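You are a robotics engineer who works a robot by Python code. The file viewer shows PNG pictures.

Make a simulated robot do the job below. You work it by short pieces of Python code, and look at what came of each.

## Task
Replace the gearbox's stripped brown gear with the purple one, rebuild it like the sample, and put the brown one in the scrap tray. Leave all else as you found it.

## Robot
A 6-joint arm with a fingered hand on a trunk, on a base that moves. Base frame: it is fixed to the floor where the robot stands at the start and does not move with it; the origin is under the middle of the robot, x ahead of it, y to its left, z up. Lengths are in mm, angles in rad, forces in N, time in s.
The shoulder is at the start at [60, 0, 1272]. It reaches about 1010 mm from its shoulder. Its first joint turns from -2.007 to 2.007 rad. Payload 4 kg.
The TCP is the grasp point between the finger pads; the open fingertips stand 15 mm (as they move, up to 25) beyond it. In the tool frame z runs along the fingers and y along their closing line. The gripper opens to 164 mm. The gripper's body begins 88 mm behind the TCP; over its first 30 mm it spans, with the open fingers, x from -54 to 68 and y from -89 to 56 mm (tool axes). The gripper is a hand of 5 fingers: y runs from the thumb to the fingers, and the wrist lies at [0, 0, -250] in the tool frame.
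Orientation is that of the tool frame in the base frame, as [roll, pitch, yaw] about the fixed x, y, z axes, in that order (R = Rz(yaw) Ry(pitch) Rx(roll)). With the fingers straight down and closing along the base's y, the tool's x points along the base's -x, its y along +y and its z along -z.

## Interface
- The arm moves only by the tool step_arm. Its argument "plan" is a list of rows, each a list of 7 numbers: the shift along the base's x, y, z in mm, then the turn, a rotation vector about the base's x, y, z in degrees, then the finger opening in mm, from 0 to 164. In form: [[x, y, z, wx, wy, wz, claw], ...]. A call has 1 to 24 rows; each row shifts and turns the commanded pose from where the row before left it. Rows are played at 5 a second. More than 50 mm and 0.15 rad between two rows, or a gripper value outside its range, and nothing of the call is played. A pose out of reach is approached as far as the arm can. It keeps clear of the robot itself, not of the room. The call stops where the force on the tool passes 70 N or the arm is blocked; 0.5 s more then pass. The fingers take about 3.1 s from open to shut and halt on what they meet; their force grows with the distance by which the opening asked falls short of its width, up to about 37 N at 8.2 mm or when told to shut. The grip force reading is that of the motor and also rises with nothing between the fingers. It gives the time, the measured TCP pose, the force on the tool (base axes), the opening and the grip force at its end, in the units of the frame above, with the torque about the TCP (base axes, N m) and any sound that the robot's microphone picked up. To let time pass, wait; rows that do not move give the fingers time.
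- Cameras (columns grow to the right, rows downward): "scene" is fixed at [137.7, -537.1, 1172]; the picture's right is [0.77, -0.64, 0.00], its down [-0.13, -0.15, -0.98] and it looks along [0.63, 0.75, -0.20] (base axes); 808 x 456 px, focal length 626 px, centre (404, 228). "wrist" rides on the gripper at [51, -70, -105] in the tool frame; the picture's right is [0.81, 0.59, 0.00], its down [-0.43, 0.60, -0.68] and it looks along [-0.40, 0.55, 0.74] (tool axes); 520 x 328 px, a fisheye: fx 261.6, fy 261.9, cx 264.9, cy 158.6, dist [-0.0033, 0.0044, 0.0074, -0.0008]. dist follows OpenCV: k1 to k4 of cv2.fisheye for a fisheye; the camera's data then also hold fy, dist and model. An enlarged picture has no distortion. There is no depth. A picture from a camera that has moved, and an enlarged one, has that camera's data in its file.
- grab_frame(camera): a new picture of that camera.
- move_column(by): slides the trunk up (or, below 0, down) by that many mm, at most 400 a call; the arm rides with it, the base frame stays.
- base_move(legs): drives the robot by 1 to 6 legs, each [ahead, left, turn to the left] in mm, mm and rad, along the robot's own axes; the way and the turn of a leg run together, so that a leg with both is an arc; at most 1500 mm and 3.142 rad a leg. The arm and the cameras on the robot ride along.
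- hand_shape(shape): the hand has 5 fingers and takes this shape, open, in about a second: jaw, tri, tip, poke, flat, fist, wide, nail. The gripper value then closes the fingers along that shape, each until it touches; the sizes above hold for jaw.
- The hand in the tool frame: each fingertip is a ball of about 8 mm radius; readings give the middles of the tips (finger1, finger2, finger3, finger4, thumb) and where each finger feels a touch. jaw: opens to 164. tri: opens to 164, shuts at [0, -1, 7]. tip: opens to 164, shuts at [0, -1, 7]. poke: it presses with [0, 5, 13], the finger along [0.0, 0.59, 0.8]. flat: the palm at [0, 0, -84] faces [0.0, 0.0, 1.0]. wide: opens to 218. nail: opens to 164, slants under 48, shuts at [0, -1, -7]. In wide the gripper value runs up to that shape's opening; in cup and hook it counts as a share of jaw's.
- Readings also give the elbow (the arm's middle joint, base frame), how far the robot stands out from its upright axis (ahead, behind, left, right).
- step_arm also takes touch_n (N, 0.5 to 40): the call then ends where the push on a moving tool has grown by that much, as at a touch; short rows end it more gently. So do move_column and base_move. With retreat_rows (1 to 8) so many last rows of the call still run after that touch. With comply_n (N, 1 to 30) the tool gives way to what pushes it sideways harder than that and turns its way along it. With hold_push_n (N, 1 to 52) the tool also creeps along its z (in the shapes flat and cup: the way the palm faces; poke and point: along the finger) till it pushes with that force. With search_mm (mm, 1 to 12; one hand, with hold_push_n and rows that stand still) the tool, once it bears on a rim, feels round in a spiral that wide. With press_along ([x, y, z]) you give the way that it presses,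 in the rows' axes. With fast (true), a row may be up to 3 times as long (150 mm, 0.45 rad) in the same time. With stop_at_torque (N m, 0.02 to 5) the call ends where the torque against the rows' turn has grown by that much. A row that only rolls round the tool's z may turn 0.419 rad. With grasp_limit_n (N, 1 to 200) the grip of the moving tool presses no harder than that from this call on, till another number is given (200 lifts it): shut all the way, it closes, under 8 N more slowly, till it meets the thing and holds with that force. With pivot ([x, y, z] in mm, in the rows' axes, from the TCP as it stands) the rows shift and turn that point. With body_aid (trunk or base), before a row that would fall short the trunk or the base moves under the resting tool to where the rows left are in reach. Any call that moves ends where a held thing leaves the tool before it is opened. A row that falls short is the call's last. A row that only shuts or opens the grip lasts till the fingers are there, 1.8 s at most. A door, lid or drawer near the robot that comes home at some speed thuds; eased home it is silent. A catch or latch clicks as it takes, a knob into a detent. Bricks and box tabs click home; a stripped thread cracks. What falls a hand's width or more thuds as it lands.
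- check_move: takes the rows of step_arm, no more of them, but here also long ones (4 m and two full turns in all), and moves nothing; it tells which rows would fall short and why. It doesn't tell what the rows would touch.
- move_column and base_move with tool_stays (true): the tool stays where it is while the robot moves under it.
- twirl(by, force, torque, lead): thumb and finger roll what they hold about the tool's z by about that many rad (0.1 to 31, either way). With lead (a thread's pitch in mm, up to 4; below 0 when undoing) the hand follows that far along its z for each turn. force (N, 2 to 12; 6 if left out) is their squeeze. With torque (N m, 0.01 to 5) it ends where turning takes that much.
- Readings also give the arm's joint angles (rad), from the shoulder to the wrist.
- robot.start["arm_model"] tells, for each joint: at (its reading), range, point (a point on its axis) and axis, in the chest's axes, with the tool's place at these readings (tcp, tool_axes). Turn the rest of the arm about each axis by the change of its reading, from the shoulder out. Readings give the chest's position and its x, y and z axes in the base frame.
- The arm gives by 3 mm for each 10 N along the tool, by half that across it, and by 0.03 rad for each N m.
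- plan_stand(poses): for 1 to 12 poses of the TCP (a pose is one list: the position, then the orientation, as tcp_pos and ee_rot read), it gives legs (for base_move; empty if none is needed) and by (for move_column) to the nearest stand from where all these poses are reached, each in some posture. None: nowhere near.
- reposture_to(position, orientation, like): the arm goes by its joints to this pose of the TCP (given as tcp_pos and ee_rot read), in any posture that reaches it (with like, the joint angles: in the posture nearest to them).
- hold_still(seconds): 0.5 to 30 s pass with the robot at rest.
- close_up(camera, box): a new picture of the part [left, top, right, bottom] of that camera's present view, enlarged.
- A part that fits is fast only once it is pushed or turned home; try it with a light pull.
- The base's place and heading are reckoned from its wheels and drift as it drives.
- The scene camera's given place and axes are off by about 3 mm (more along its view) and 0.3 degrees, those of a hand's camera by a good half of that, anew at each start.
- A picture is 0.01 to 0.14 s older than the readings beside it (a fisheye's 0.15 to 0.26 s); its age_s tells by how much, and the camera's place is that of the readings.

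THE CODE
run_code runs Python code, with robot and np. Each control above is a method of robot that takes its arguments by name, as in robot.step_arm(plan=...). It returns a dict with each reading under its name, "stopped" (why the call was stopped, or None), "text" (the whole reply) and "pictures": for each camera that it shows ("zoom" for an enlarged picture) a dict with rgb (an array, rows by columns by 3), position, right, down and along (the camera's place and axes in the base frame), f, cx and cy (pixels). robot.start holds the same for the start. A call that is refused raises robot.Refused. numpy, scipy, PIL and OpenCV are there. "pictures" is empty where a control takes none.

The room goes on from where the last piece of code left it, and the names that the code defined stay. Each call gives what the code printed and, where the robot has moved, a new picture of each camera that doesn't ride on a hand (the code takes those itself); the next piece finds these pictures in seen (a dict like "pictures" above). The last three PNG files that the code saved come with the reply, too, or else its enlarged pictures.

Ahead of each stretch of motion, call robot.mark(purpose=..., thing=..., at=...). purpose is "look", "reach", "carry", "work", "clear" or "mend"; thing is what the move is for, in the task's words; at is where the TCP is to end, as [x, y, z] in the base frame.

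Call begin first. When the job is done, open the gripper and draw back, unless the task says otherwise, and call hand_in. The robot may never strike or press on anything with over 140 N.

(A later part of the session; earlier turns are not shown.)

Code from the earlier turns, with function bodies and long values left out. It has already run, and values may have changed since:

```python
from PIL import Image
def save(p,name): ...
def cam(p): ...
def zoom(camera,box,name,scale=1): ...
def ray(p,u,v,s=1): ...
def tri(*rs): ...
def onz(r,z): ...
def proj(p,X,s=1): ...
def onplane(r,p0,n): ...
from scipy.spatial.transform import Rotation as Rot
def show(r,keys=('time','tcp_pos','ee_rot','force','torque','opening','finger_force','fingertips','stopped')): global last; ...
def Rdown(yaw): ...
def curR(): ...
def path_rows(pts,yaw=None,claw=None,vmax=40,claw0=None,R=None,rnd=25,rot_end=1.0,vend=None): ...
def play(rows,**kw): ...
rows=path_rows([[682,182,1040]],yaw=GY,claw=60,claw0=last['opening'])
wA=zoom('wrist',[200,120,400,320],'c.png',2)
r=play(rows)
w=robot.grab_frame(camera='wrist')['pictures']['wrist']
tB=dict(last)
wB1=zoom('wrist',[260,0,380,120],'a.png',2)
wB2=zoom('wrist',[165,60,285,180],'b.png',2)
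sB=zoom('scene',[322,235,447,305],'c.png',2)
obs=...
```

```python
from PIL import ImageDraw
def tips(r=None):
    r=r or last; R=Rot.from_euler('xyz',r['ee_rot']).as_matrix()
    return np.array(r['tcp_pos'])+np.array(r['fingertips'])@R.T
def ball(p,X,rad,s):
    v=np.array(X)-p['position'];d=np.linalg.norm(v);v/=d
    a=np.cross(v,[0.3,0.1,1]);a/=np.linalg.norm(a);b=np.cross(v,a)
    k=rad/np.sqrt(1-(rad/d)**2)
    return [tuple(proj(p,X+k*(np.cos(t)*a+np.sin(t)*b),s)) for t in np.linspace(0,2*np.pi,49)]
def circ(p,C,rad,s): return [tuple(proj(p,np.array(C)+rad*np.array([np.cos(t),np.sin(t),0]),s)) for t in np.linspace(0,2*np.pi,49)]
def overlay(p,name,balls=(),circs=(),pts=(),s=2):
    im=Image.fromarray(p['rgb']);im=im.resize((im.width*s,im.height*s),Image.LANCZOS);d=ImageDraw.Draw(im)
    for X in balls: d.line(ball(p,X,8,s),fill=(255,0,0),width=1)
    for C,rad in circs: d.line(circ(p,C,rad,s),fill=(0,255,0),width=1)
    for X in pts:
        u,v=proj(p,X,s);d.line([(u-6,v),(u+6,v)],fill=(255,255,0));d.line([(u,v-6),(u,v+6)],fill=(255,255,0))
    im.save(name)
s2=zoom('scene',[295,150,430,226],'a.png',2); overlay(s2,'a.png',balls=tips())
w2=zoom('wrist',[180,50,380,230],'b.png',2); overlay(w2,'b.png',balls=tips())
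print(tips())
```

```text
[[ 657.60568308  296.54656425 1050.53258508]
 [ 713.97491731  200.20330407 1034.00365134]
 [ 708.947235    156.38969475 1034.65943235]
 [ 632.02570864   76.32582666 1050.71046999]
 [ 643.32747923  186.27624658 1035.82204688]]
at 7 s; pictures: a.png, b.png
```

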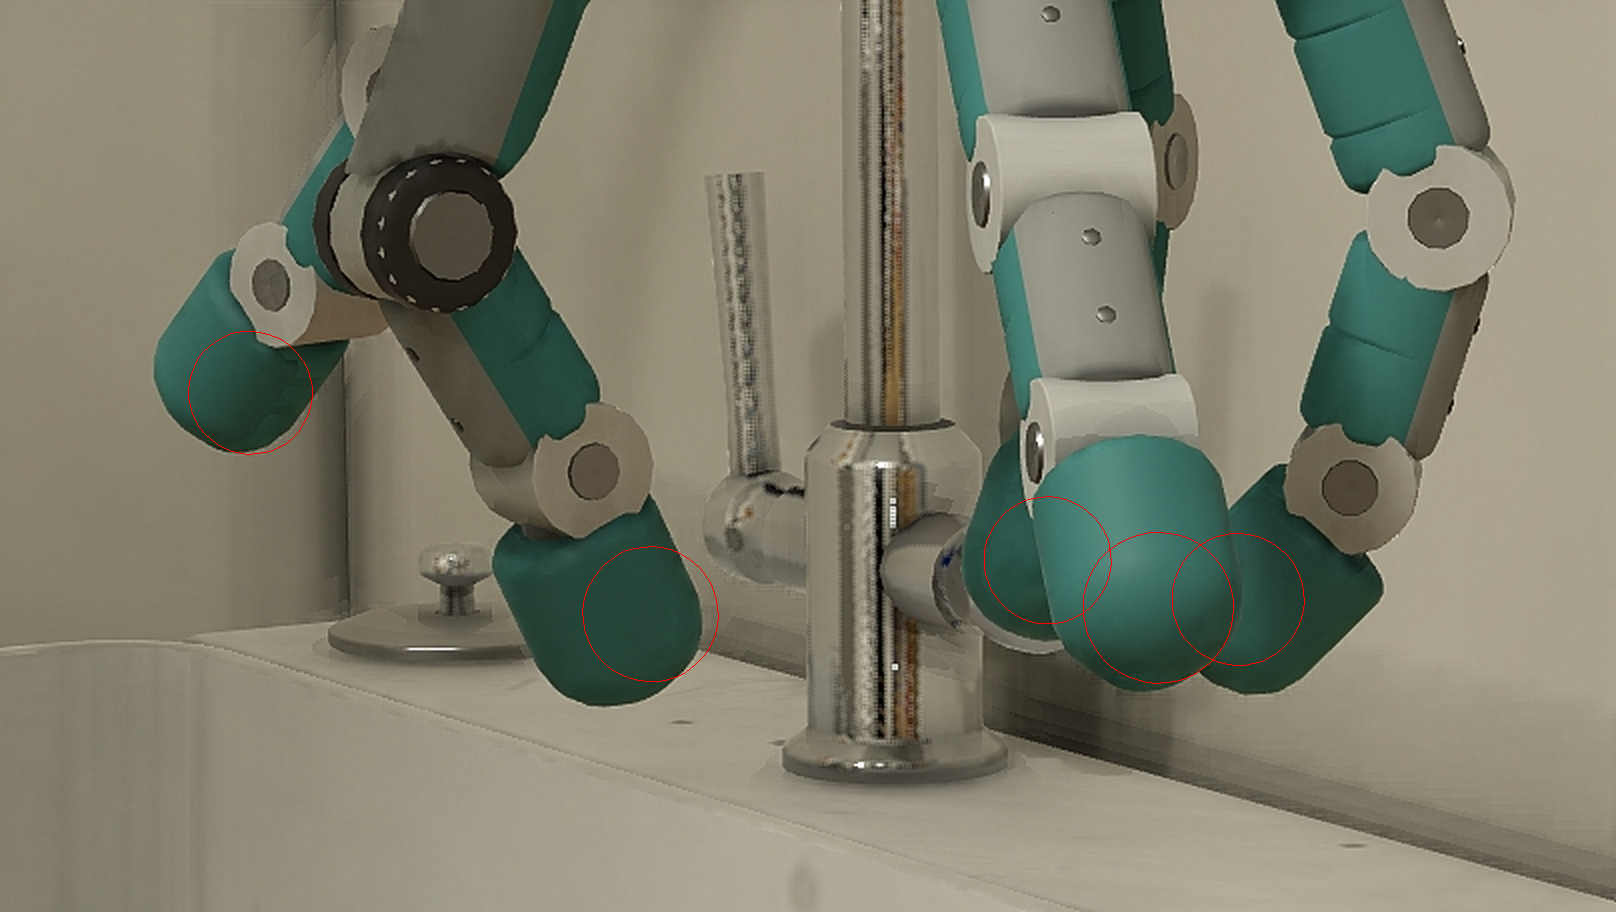

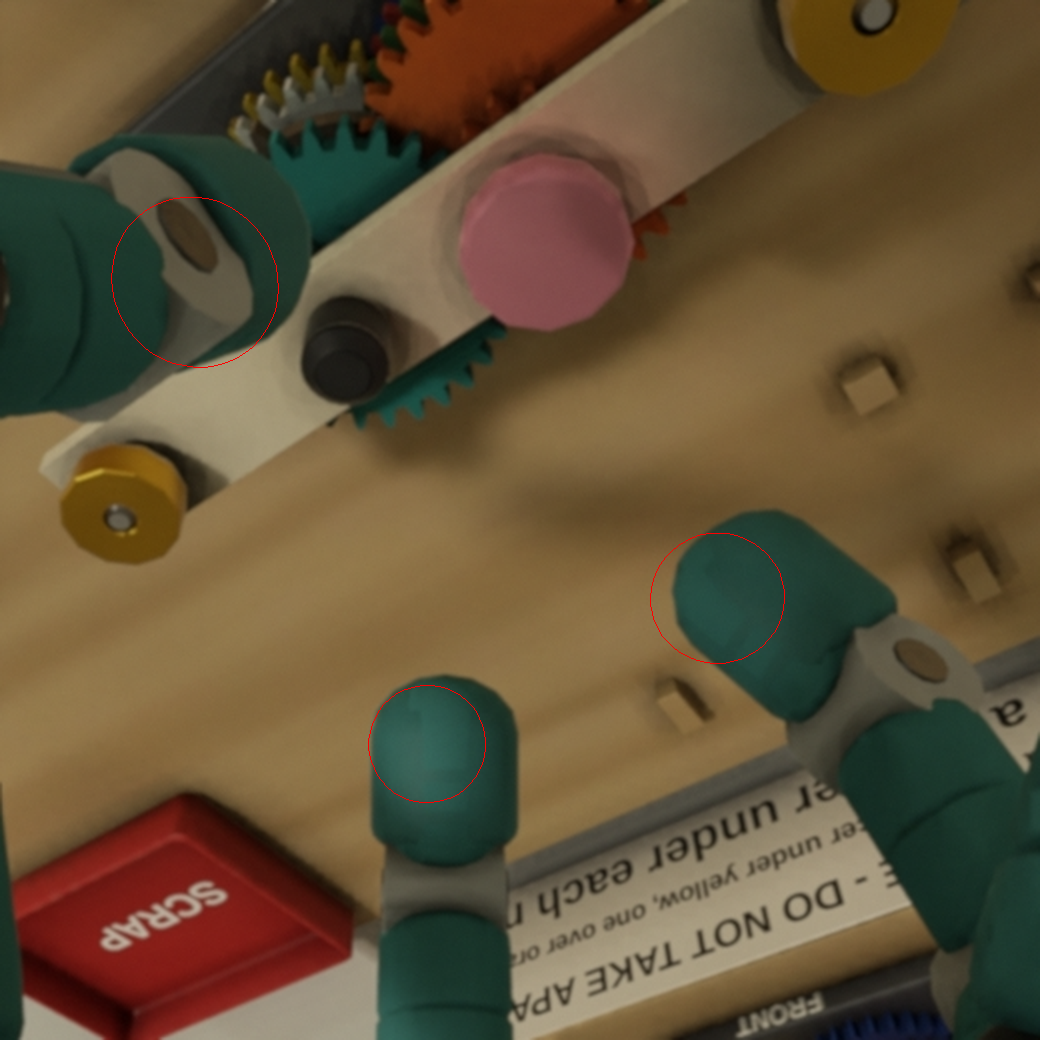

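```python
from scipy.optimize import least_squares
def kind(p): return 'scene' if abs(p['position'][1]+537.1)<0.5 else 'wrist'
CAL={'scene':np.zeros(6),'wrist':np.zeros(6)}
def cor(p,c=None,extra=None):
    c=CAL[kind(p)] if c is None else c
    if extra is not None: c=c+extra
    B=np.column_stack([p['right'],p['down'],p['along']]); q=dict(p)
    B2=B@Rot.from_rotvec(np.radians(c[3:])).as_matrix()
    q['position']=p['position']+B@c[:3]; q['right'],q['down'],q['along']=B2.T
    return q
OBS=[]  # name,pic,u,v,s,sigma(px at s)
def add(n,p,u,v,s=2,sg=2.0): OBS.append((n,p,u,v,s,sg))
for n,o in obs.items():
    for p,u,v in o:
        if p is not None: add(n,p,u,v,2,2.0 if n.startswith('stud') or n.startswith('p') and n!='pink' else 3.0)
KNOWN=[] # pic,X,u,v,s,sig_u,sig_v
KNOWN.append((w2,tips(tB)[2],445,744,2,3,60))
def bundle(verbose=True):
    names=sorted(set(o[0] for o in OBS)); key=lambda p:tuple(np.round(p['position'],1))
    shots=sorted(set(key(o[1]) for o in OBS if kind(o[1])=='wrist'))
    X0=[tri(*[ray(cor(o[1]),o[2],o[3],o[4]) for o in OBS if o[0]==n])[0] for n in names]
    x0=np.r_[CAL['scene'],CAL['wrist'],np.zeros(6*len(shots)),np.ravel(X0)]
    def f(x):
        cs,cw=x[:6],x[6:12];E=x[12:12+6*len(shots)].reshape(-1,6);X=x[12+6*len(shots):].reshape(-1,3)
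        res=[cs/np.array([4,4,6,.3,.3,.3]),cw/np.array([1.7,1.7,2.5,.17,.17,.17]),(E/np.array([.35,.35,.35,.05,.05,.05])).ravel()]
        for n,p,u,v,s,sg in OBS:
            q=cor(p,cs) if kind(p)=='scene' else cor(p,cw,E[shots.index(key(p))])
            res.append((proj(q,X[names.index(n)],s)-[u,v])/sg)
        for p,Xk,u,v,s,su,sv in KNOWN:
            q=cor(p,cs if kind(p)=='scene' else cw); res.append((proj(q,Xk,s)-[u,v])/[su,sv])
        return np.concatenate(res)
    s=least_squares(f,x0); CAL['scene']=s.x[:6];CAL['wrist']=s.x[6:12]
    C=np.linalg.inv(s.jac.T@s.jac); sd=np.sqrt(np.diag(C))
    X=s.x[12+6*len(shots):].reshape(-1,3);S=sd[12+6*len(shots):].reshape(-1,3)
    if verbose:
        print('cost',round(2*s.cost,1),'n',len(s.fun)-len(x0)); print({k:v.round(2) for k,v in CAL.items()})
        for n,x,e in zip(names,X,S): print(n,x.round(1),e.round(1))
    return dict(zip(names,X))
PT=bundle()
```

```text
cost 20.7 n 24
{'scene': array([ 0.55, -0.29,  2.27, -0.05,  0.03, -0.13]), 'wrist': array([-2.22,  0.05,  0.29,  0.05,  0.08, -0.02])}
black [688.4 152.1 958.8] [0.7 0.7 2.3]
blk1 [820.8 209.8 869. ] [1.  1.2 2.8]
pBR [694.6  81.8 942.4] [1.1 1.1 2.3]
pFL [687.9 265.7 943.1] [0.8 1.3 2.5]
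pFR [668.2  83.7 942.8] [0.8 0.7 2.2]
pink [693.1 194.3 963.8] [0.7 0.9 2.3]
studL [699.3 250.7 957.2] [0.8 1.2 2.4]
studR [682.3  96.1 957.1] [0.7 0.6 2.2]
at 7 s; pictures: none, as the robot has not moved
```

```python
GY=-6.2
robot.mark(purpose='reach',thing='pink knob',at=[693,194.5,968])
r=play(path_rows([[693.1,194.5,995],[693.1,194.5,968]],yaw=GY,claw=42,claw0=60,vmax=20))
w3=zoom('wrist',[200,70,360,230],'b.png',2); overlay(cor(w3),'b.png',balls=tips(),circs=[(np.array(last['tcp_pos'])*[1,1,0]+[0,0,963.8],14)])
s3=zoom('scene',[315,215,450,291],'a.png',2); overlay(cor(s3),'a.png',balls=tips(),circs=[(np.array(last['tcp_pos'])*[1,1,0]+[0,0,963.8],14)])
```

```text
time=8.6 | tcp_pos=[691.9, 195.1, 967.9] | ee_rot=[-3.137, 0.002, 1.465] | force=[0.2, -0.4, -0.1] | torque=[0.0, 0.02, 0.01] | opening=40.8 | finger_force=0.0 | fingertips=[[109.5, -35.2, -7.5], [14.2, 19.4, 4.9], [-15.7, 19.2, 4.9], [-109.3, -34.8, -6.3], [0.4, -25.0, 4.8]] | stopped=None
    ["joints allow a turn about the tool's z of: [2.618, -3.316]"]
at 9 s; pictures: scene, b.png, a.png
```

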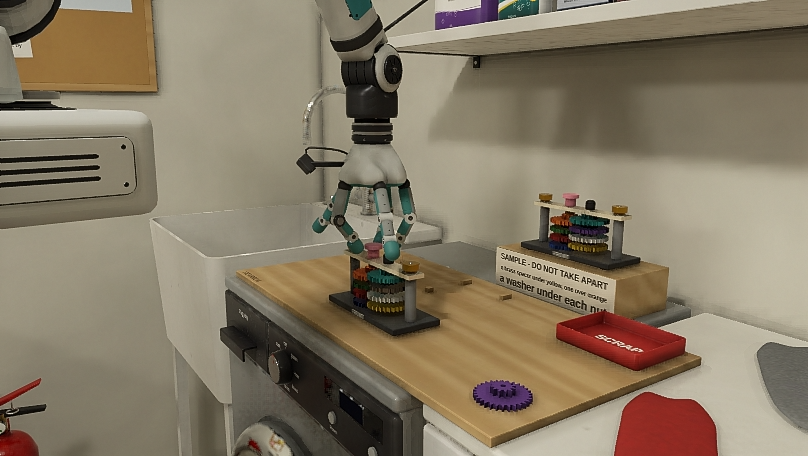

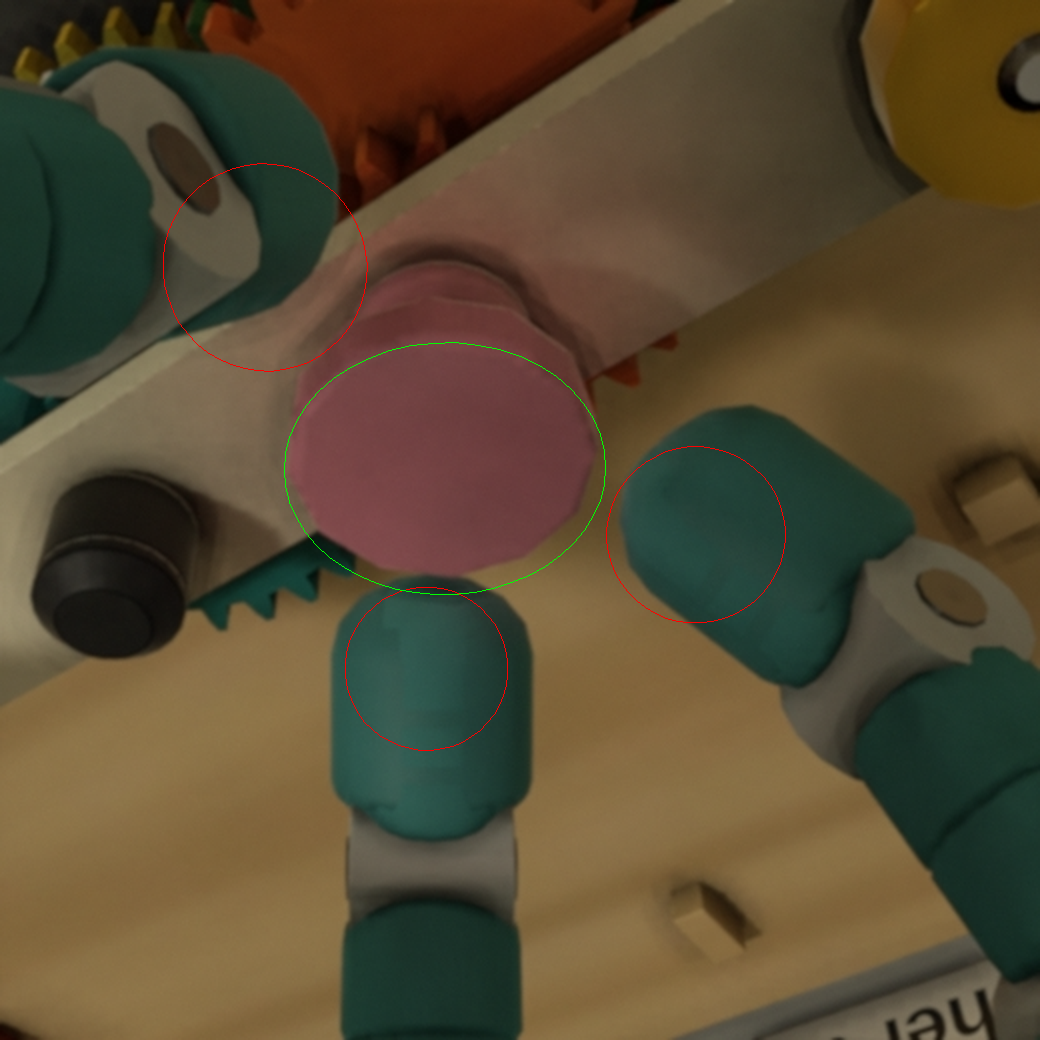

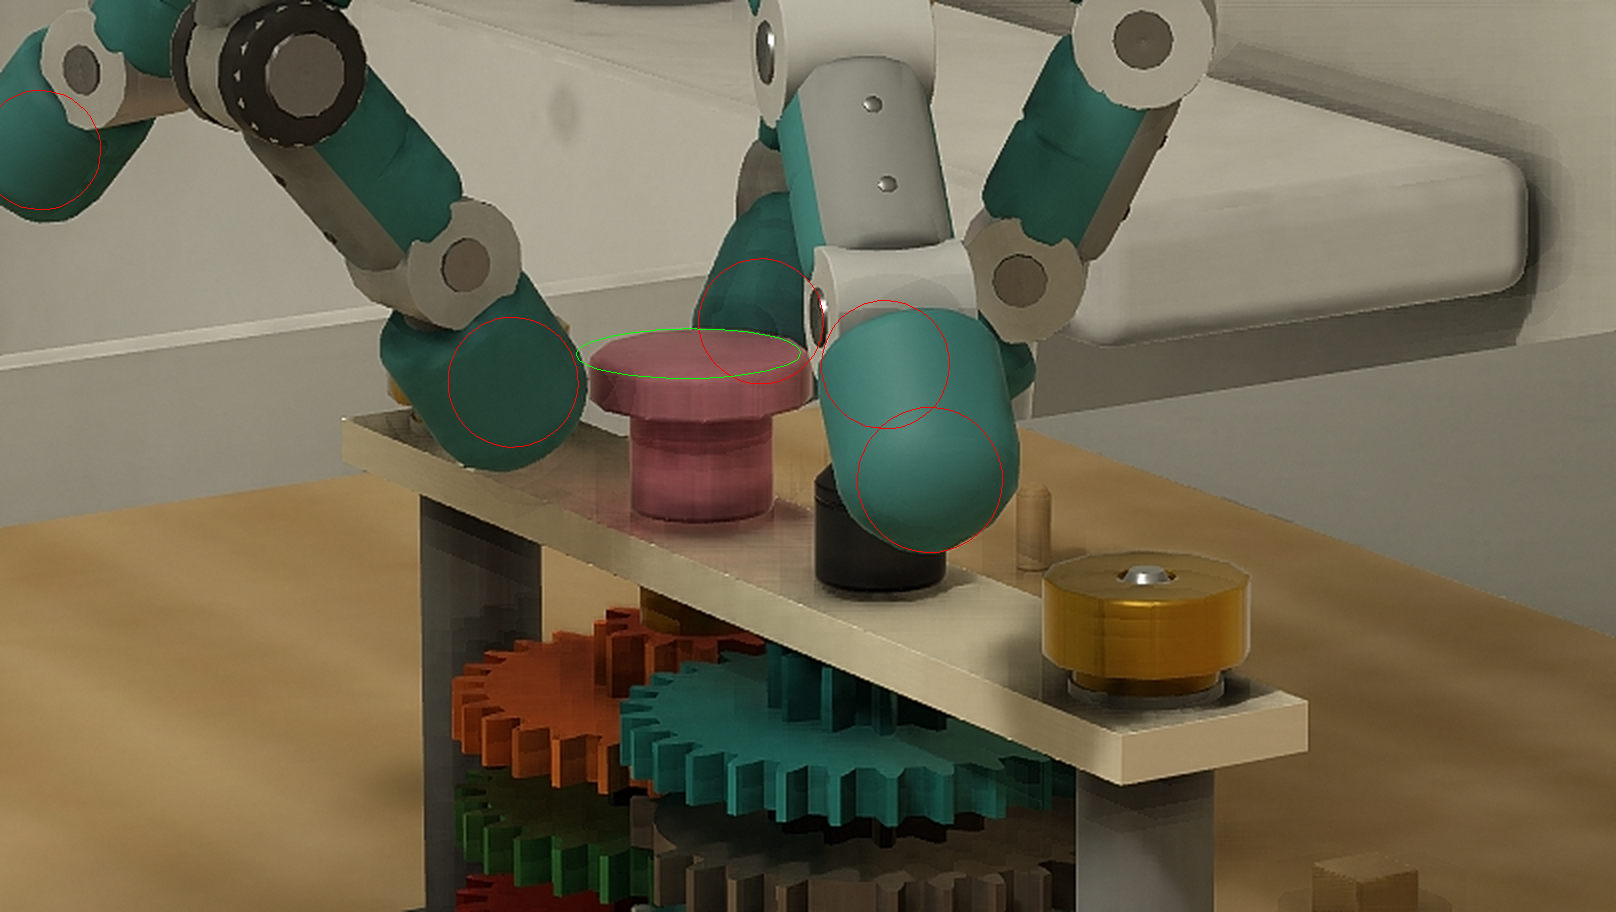

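```python
g=robot.grab_frame(camera='wrist'); print(g['text']); print(g.keys())
w3=zoom('wrist',[200,70,360,230],'b.png',2); overlay(cor(w3),'b.png',balls=tips(),circs=[(np.array(last['tcp_pos'])*[1,1,0]+[0,0,963.8],14)])
print(cam(w3))
```

```text
taken
dict_keys(['stopped', 'text', 'taken', 'pictures'])
{'position': array([ 628. ,  252.8, 1071.2]), 'right': array([ 0.67  ,  0.7423, -0.0053]), 'down': array([ 0.5501, -0.4916,  0.675 ]), 'along': array([ 0.4985, -0.4552, -0.7378]), 'f': 784.9, 'cx': 207.5, 'cy': 289.7, 'age_s': 0.235, 'rgb': (520, 520, 3)}
at 9 s; pictures: b.png
```

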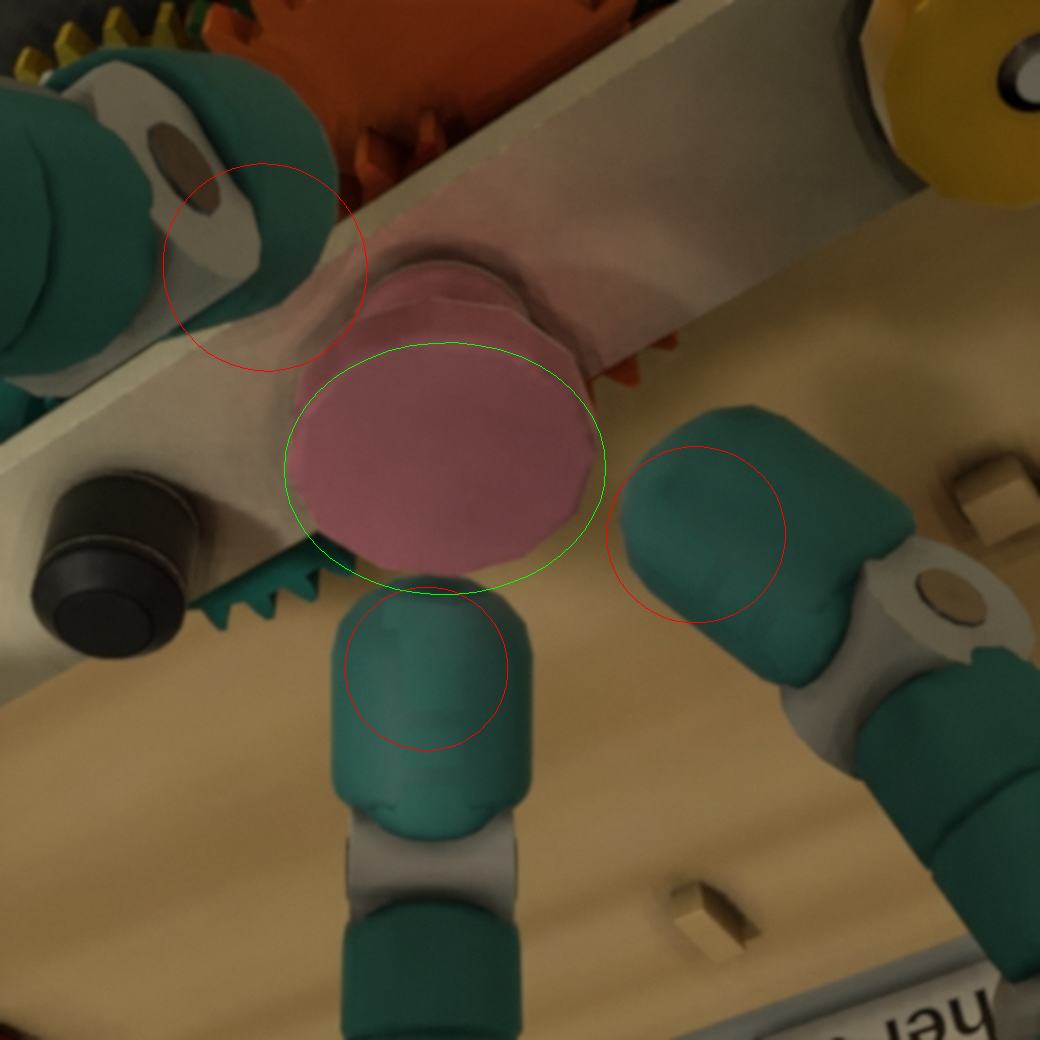

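```python
w4=zoom('wrist',[320,30,420,130],'a.png',2)
w5=zoom('wrist',[130,130,240,240],'b.png',2)
w6=zoom('wrist',[310,130,420,240],'c.png',2)
```

```text
at 9 s; pictures: a.png, b.png, c.png
```

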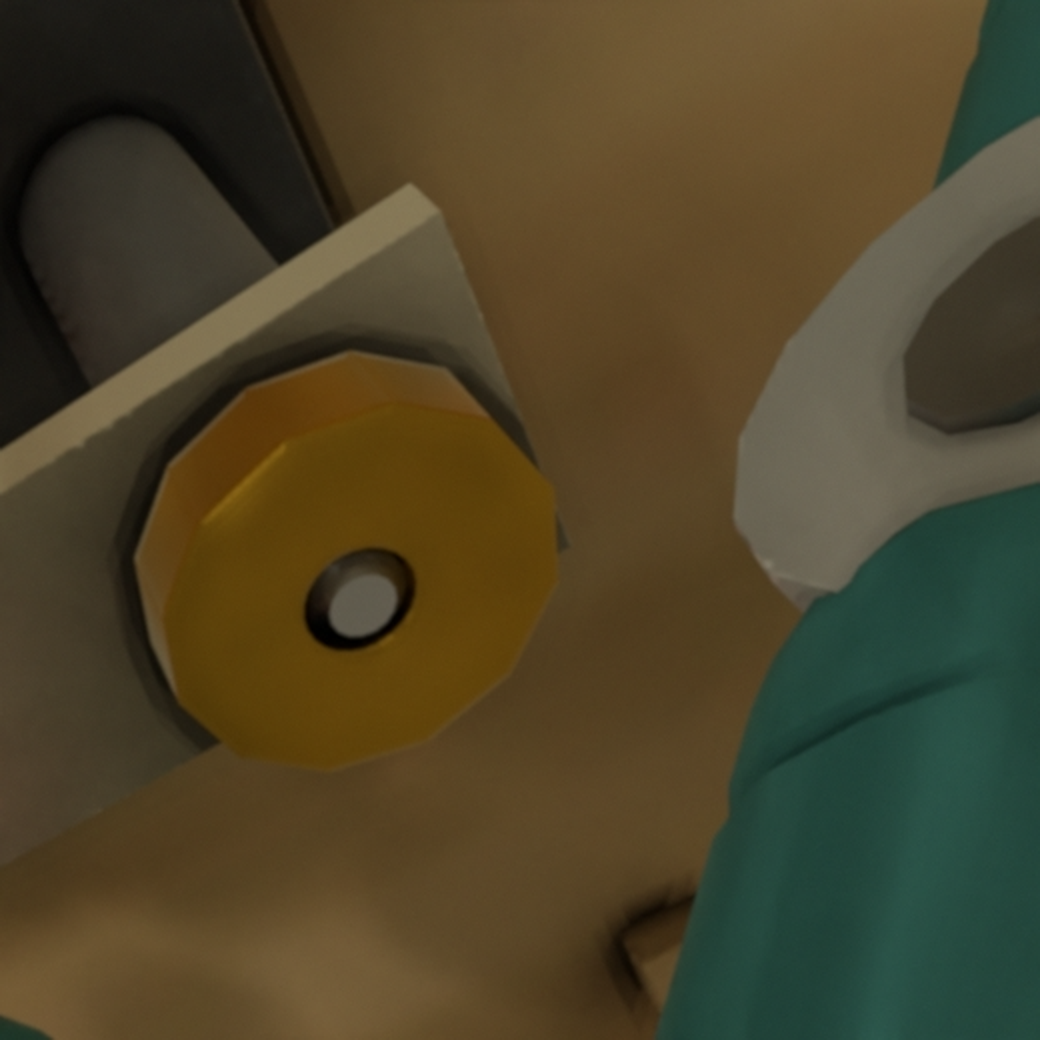

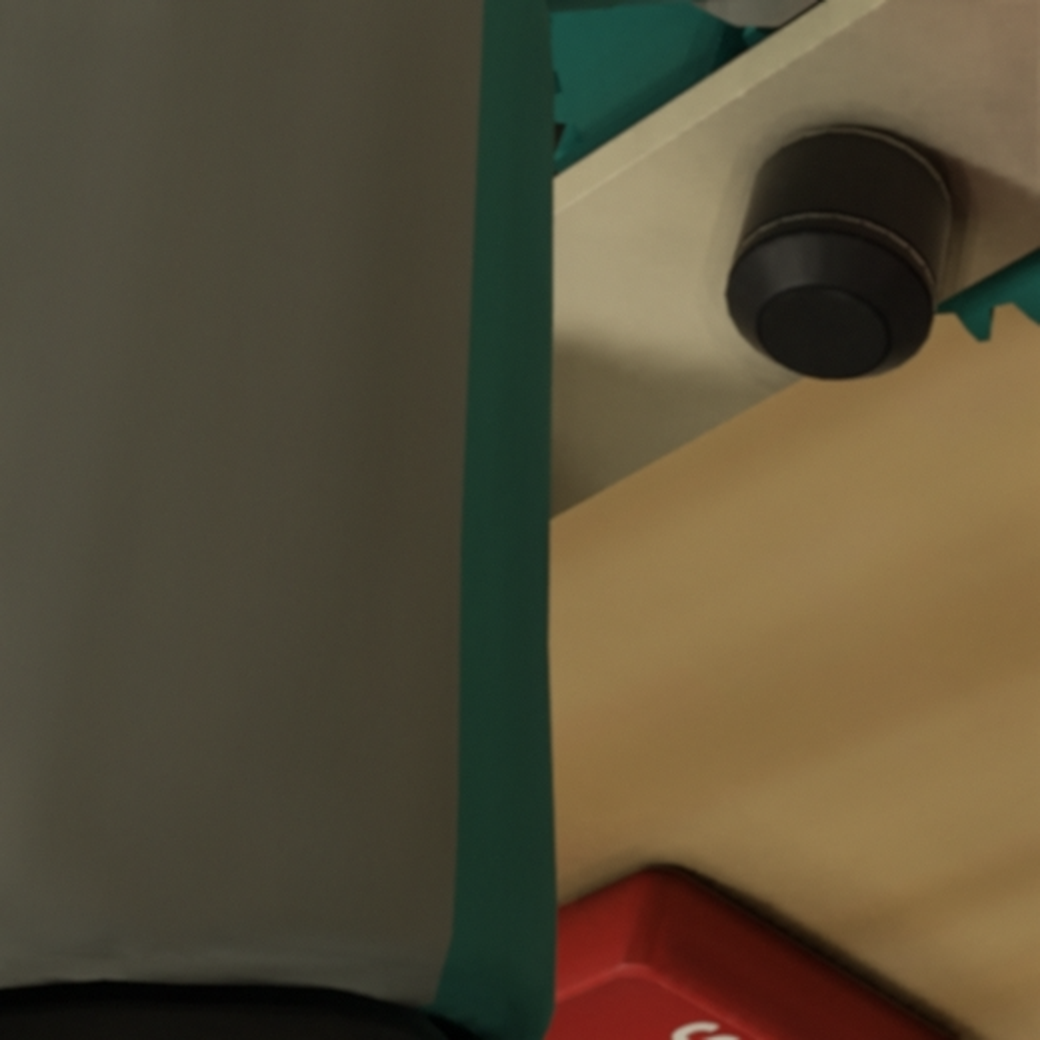

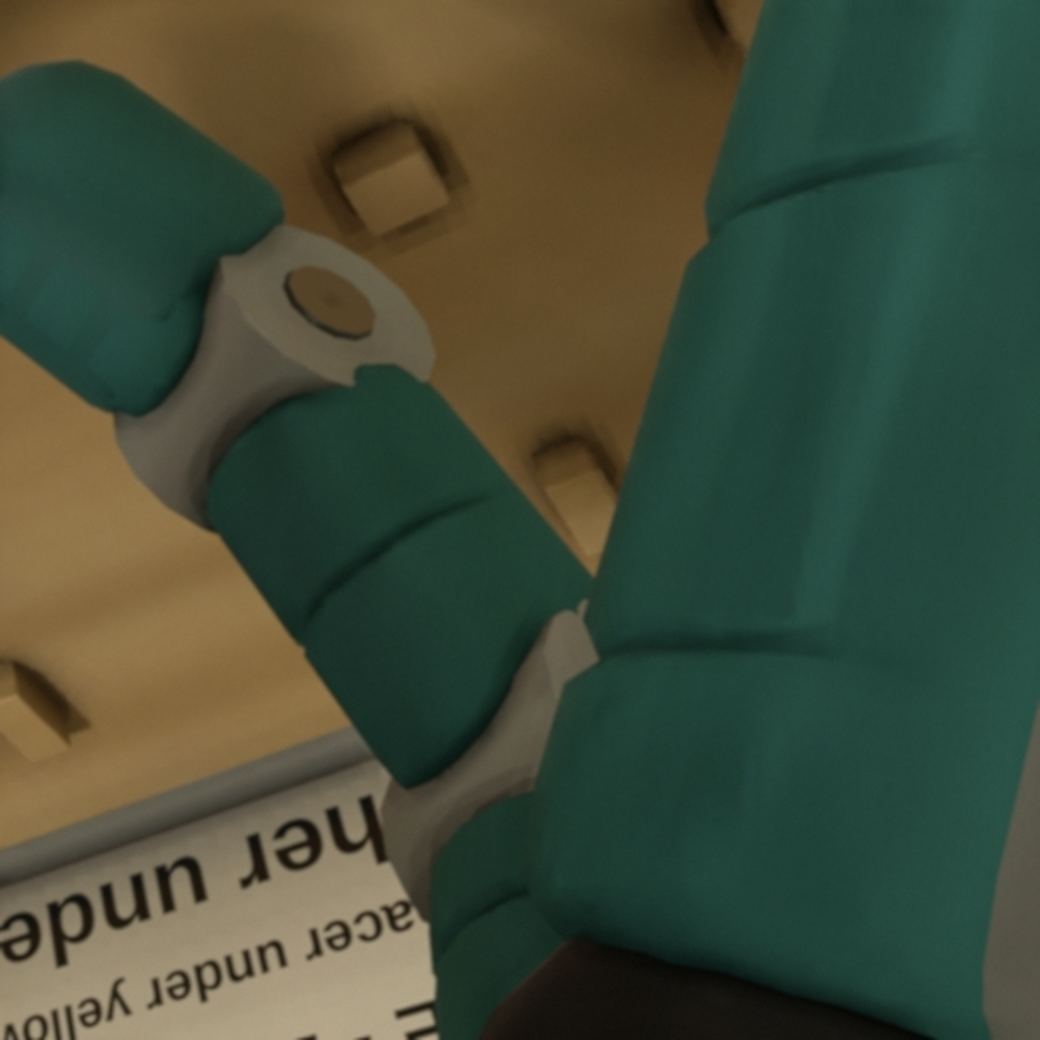

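```python
add('studL',w4,363,606,2,3);add('pFL',w4,441,212,2,3);add('black',w5,823,331,2,3);add('blk1',w6,395,195,2,3);add('pink',w3,443,460,2,5)
KNOWN.append((w3,tips()[2],432,668,2,5,80))
PT=bundle()
for n,p,u,v,s,sg in OBS: print(n,kind(p),(proj(cor(p),PT[n],s)-[u,v]).round(1),end='; ')
```

```text
cost 37.0 n 36
{'scene': array([ 1.44, -0.1 , -2.86, -0.21, -0.09, -0.18]), 'wrist': array([-2.38, -0.67, -1.25,  0.25,  0.11, -0.08])}
black [687.3 152.7 955.8] [0.6 0.6 2. ]
blk1 [820.7 211.2 865. ] [0.9 0.9 2.4]
pBR [693.8  82.  939.5] [1.  1.1 2.1]
pFL [687.  267.9 939.5] [0.8 1.  2.2]
pFR [666.8  83.4 940.1] [0.7 0.6 2. ]
pink [692.  195.2 960.8] [0.7 0.7 2.1]
studL [698.5 252.4 953.9] [0.7 0.9 2.2]
studR [681.1  96.  954.4] [0.6 0.6 2. ]
studL wrist [-1.6 -4.4]; studL wrist [ 0.2 -2.3]; studL scene [ 1. -1.]; studR wrist [ 1.3 -3.3]; studR wrist [ 2.1 -4.7]; studR scene [-0.5 -0.5]; pink wrist [-0.5 -3.8]; pink wrist [1.2 2.2]; pink scene [-1.3  2. ]; black wrist [ 0.6 -6.5]; black wrist [1.6 6.5]; black scene [0.5 2.9]; pFL wrist [ 0.5 -3.9]; pFL wrist [ 0.4 -1.4]; pFL scene [-1.3  0.2]; pFR wrist [ 1.  -4.4]; pFR wrist [ 2.  -4.2]; pFR scene [ 0.5 -1. ]; pBR wrist [ 2.2 -0.8]; pBR scene [0.4 0.1]; blk1 wrist [-2.  -3.9]; blk1 wrist [ 0.9 -0.2]; blk1 scene [0.3 0. ]; studL wrist [6.5 8.7]; pFL wrist [ 4.1 10.6]; black wrist [ 2.4 10.7]; blk1 wrist [3.9 5.8]; pink wrist [ 3.9 11. ];
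at 9 s; pictures: none, as the robot has not moved
```

```python
r=show(robot.hold_still(seconds=0.5))
w3b=zoom('wrist',[200,70,360,230],'b.png',2); overlay(cor(w3b),'b.png',balls=tips(),circs=[(np.array(last['tcp_pos'])*[1,1,0]+[0,0,963.8],13.3)])
print(cam(w3b))
```

```text
time=9.1 | tcp_pos=[690.2, 195.0, 967.4] | ee_rot=[-3.137, 0.002, 1.465] | force=[-0.3, -0.6, -0.5] | torque=[-0.01, 0.0, -0.03] | opening=42.1 | finger_force=0.1 | fingertips=[[112.9, -36.2, -10.8], [17.0, 22.9, 7.3], [-17.6, 22.3, 6.6], [-109.3, -34.8, -6.3], [-0.7, -29.0, 5.9]] | stopped=None
    ['mean force: [0.42, -0.27, -0.42]']
{'position': array([ 629.2,  252.7, 1072.7]), 'right': array([ 0.6696,  0.7426, -0.0044]), 'down': array([ 0.5501, -0.492 ,  0.6748]), 'along': array([ 0.4989, -0.4544, -0.738 ]), 'f': 784.9, 'cx': 207.5, 'cy': 289.7, 'age_s': 0.211, 'rgb': (520, 520, 3)}
at 9 s; pictures: scene, b.png
```

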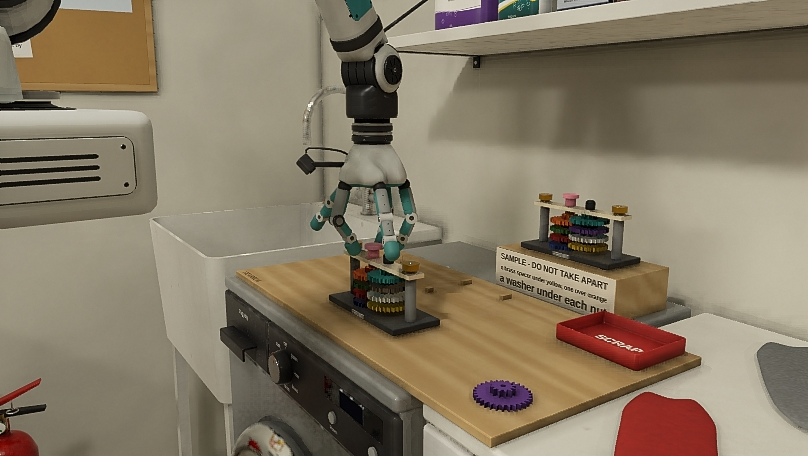

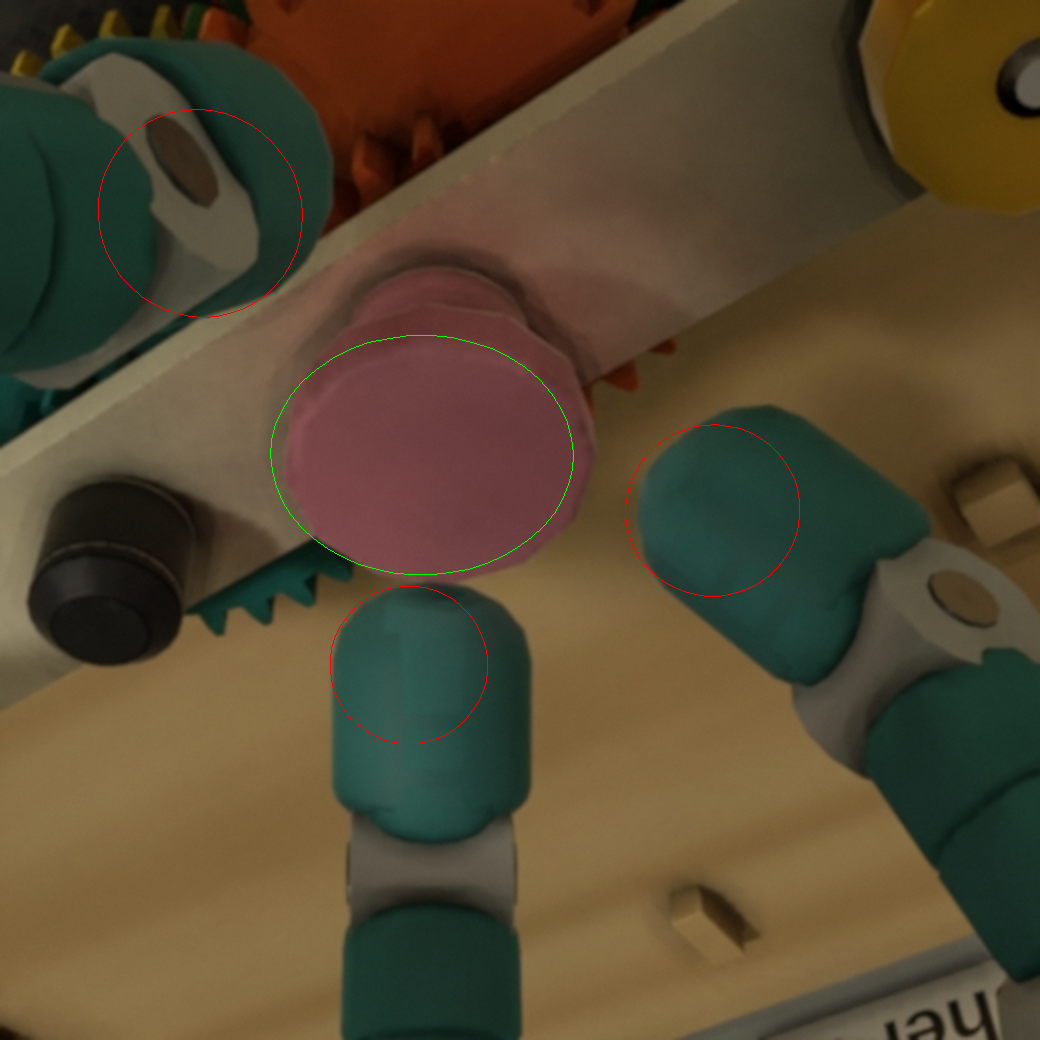

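```python
KEYS=('time','tcp_pos','ee_rot','force','torque','opening','finger_force','fingertips','stopped')
def step(rows,**kw):
    return show(robot.step_arm(plan=[[float(x) for x in r] for r in rows],**kw))
Z=lambda c,n=1:[[0,0,0,0,0,0,c]]*n
r=step([[1.0,0.2,0,0,0,0,34]]+Z(0,4),grasp_limit_n=15)
print(r['text'])
w3c=zoom('wrist',[200,70,360,230],'b.png',2)
s3c=zoom('scene',[315,215,450,291],'a.png',2)
```

```text
time=11.3 | tcp_pos=[692.5, 194.5, 966.8] | ee_rot=[-3.138, 0.002, 1.465] | force=[1.3, 0.5, -0.1] | torque=[-0.01, -0.02, 0.01] | opening=25.0 | finger_force=15.2 | fingertips=[[97.5, -30.7, 1.6], [11.0, 15.6, 6.3], [-11.1, 15.7, 6.0], [-95.7, -31.2, 2.8], [0.2, -18.7, 5.8]] | stopped=None
    ['mean force: [1.31, -0.15, -0.26]', 'touch: [-, [8.5, 10.8, 6.3], [-8.9, 11.7, 5.5], -, [0.0, -14.1, 5.5]]', "joints allow a turn about the tool's z of: [2.618, -3.316]"]
time: 11.3
tcp_pos: [692.5, 194.5, 966.8]
ee_rot: [-3.138, 0.002, 1.465]
force: [1.3, 0.5, -0.1]
mean force: [1.31, -0.15, -0.26]
torque: [-0.01, -0.02, 0.01]
opening: 25.0
finger_force: 15.2
shape: tip
fingertips: [[97.5, -30.7, 1.6], [11.0, 15.6, 6.3], [-11.1, 15.7, 6.0], [-95.7, -31.2, 2.8], [0.2, -18.7, 5.8]]
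touch: [-, [8.5, 10.8, 6.3], [-8.9, 11.7, 5.5], -, [0.0, -14.1, 5.5]]
joint angles: [-0.262, 0.656, 0.0, 1.874, 0.0, 0.613, 0.367]
elbow: [439.2, 125.5, 1527.1]
joints allow a turn about the tool's z of: [2.618, -3.316]
trunk travel left (down, up): [-800.0, 190.0]
robot x, y, heading: [136.7, 60.8, 0.004]
stands out: [613.0, 350.0, 316.0, 315.0]
chest position: [141.2, 62.2, 1272.0]
chest axes: [[1.0, -0.0006, -0.0019], [0.0006, 1.0, -0.0014], [0.0019, 0.0014, 1.0]]
at 11 s; pictures: scene, b.png, a.png
```

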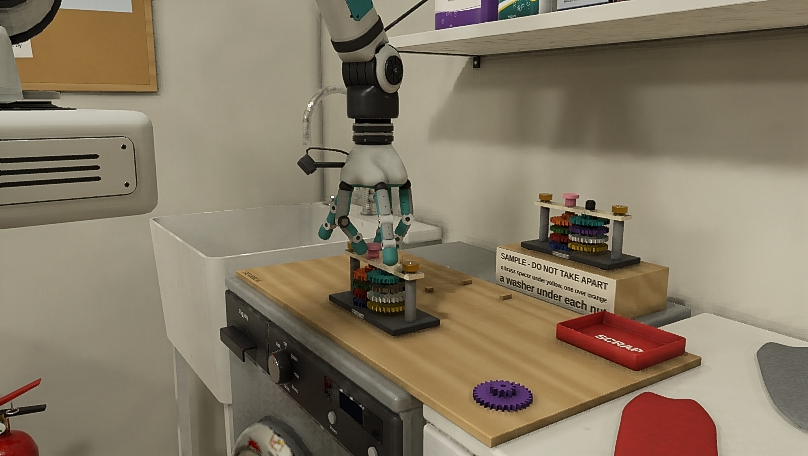

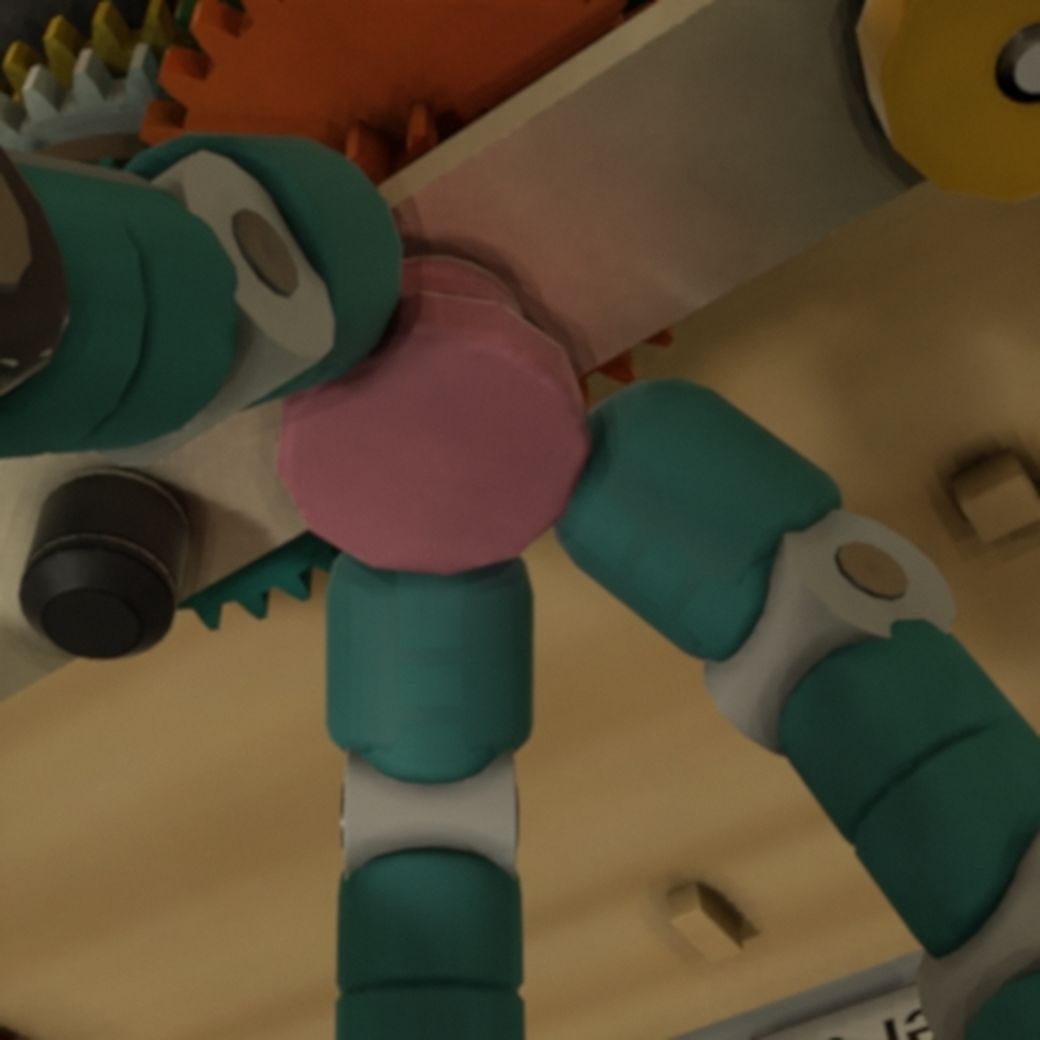

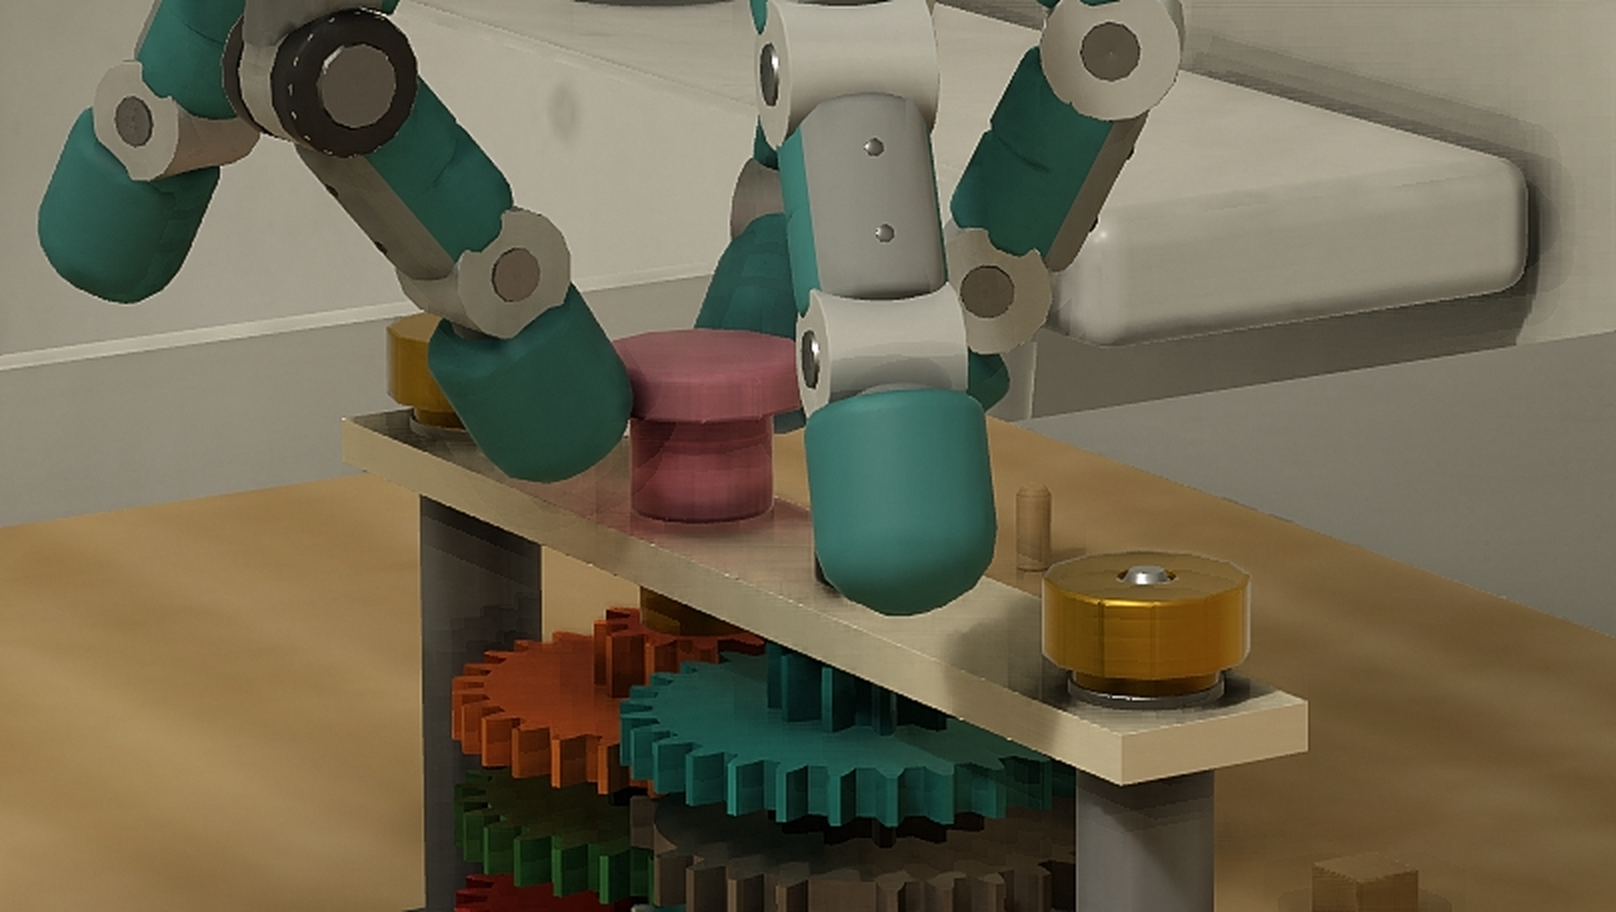

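```python
robot.mark(purpose='work',thing='pink knob, pull off the shaft',at=[692.5,194.7,975])
r=step([[0,0,1,0,0,0,0]]*5+Z(0,2),grasp_limit_n=20,touch_n=12)
s=zoom('scene',[315,215,450,291],'a.png',2)
s=zoom('scene',[315,265,450,341],'b.png',2)
```

```text
time=12.8 | tcp_pos=[694.6, 195.0, 973.1] | ee_rot=[-3.137, 0.002, 1.465] | force=[-1.3, -0.2, 0.4] | torque=[-0.02, 0.04, 0.0] | opening=25.1 | finger_force=19.5 | fingertips=[[88.3, -29.1, 4.7], [11.0, 15.6, 6.3], [-10.9, 15.9, 5.6], [-88.6, -28.9, 5.0], [0.2, -18.7, 5.8]] | stopped=None
    ['mean force: [-0.75, -0.57, 0.08]', 'touch: [-, [7.8, 11.2, 6.0], [-8.0, 10.6, 5.7], -, [0.9, -13.8, 6.2]]', "joints allow a turn about the tool's z of: [2.618, -3.316]", 'heard: pop']
at 13 s; pictures: scene, a.png, b.png
```

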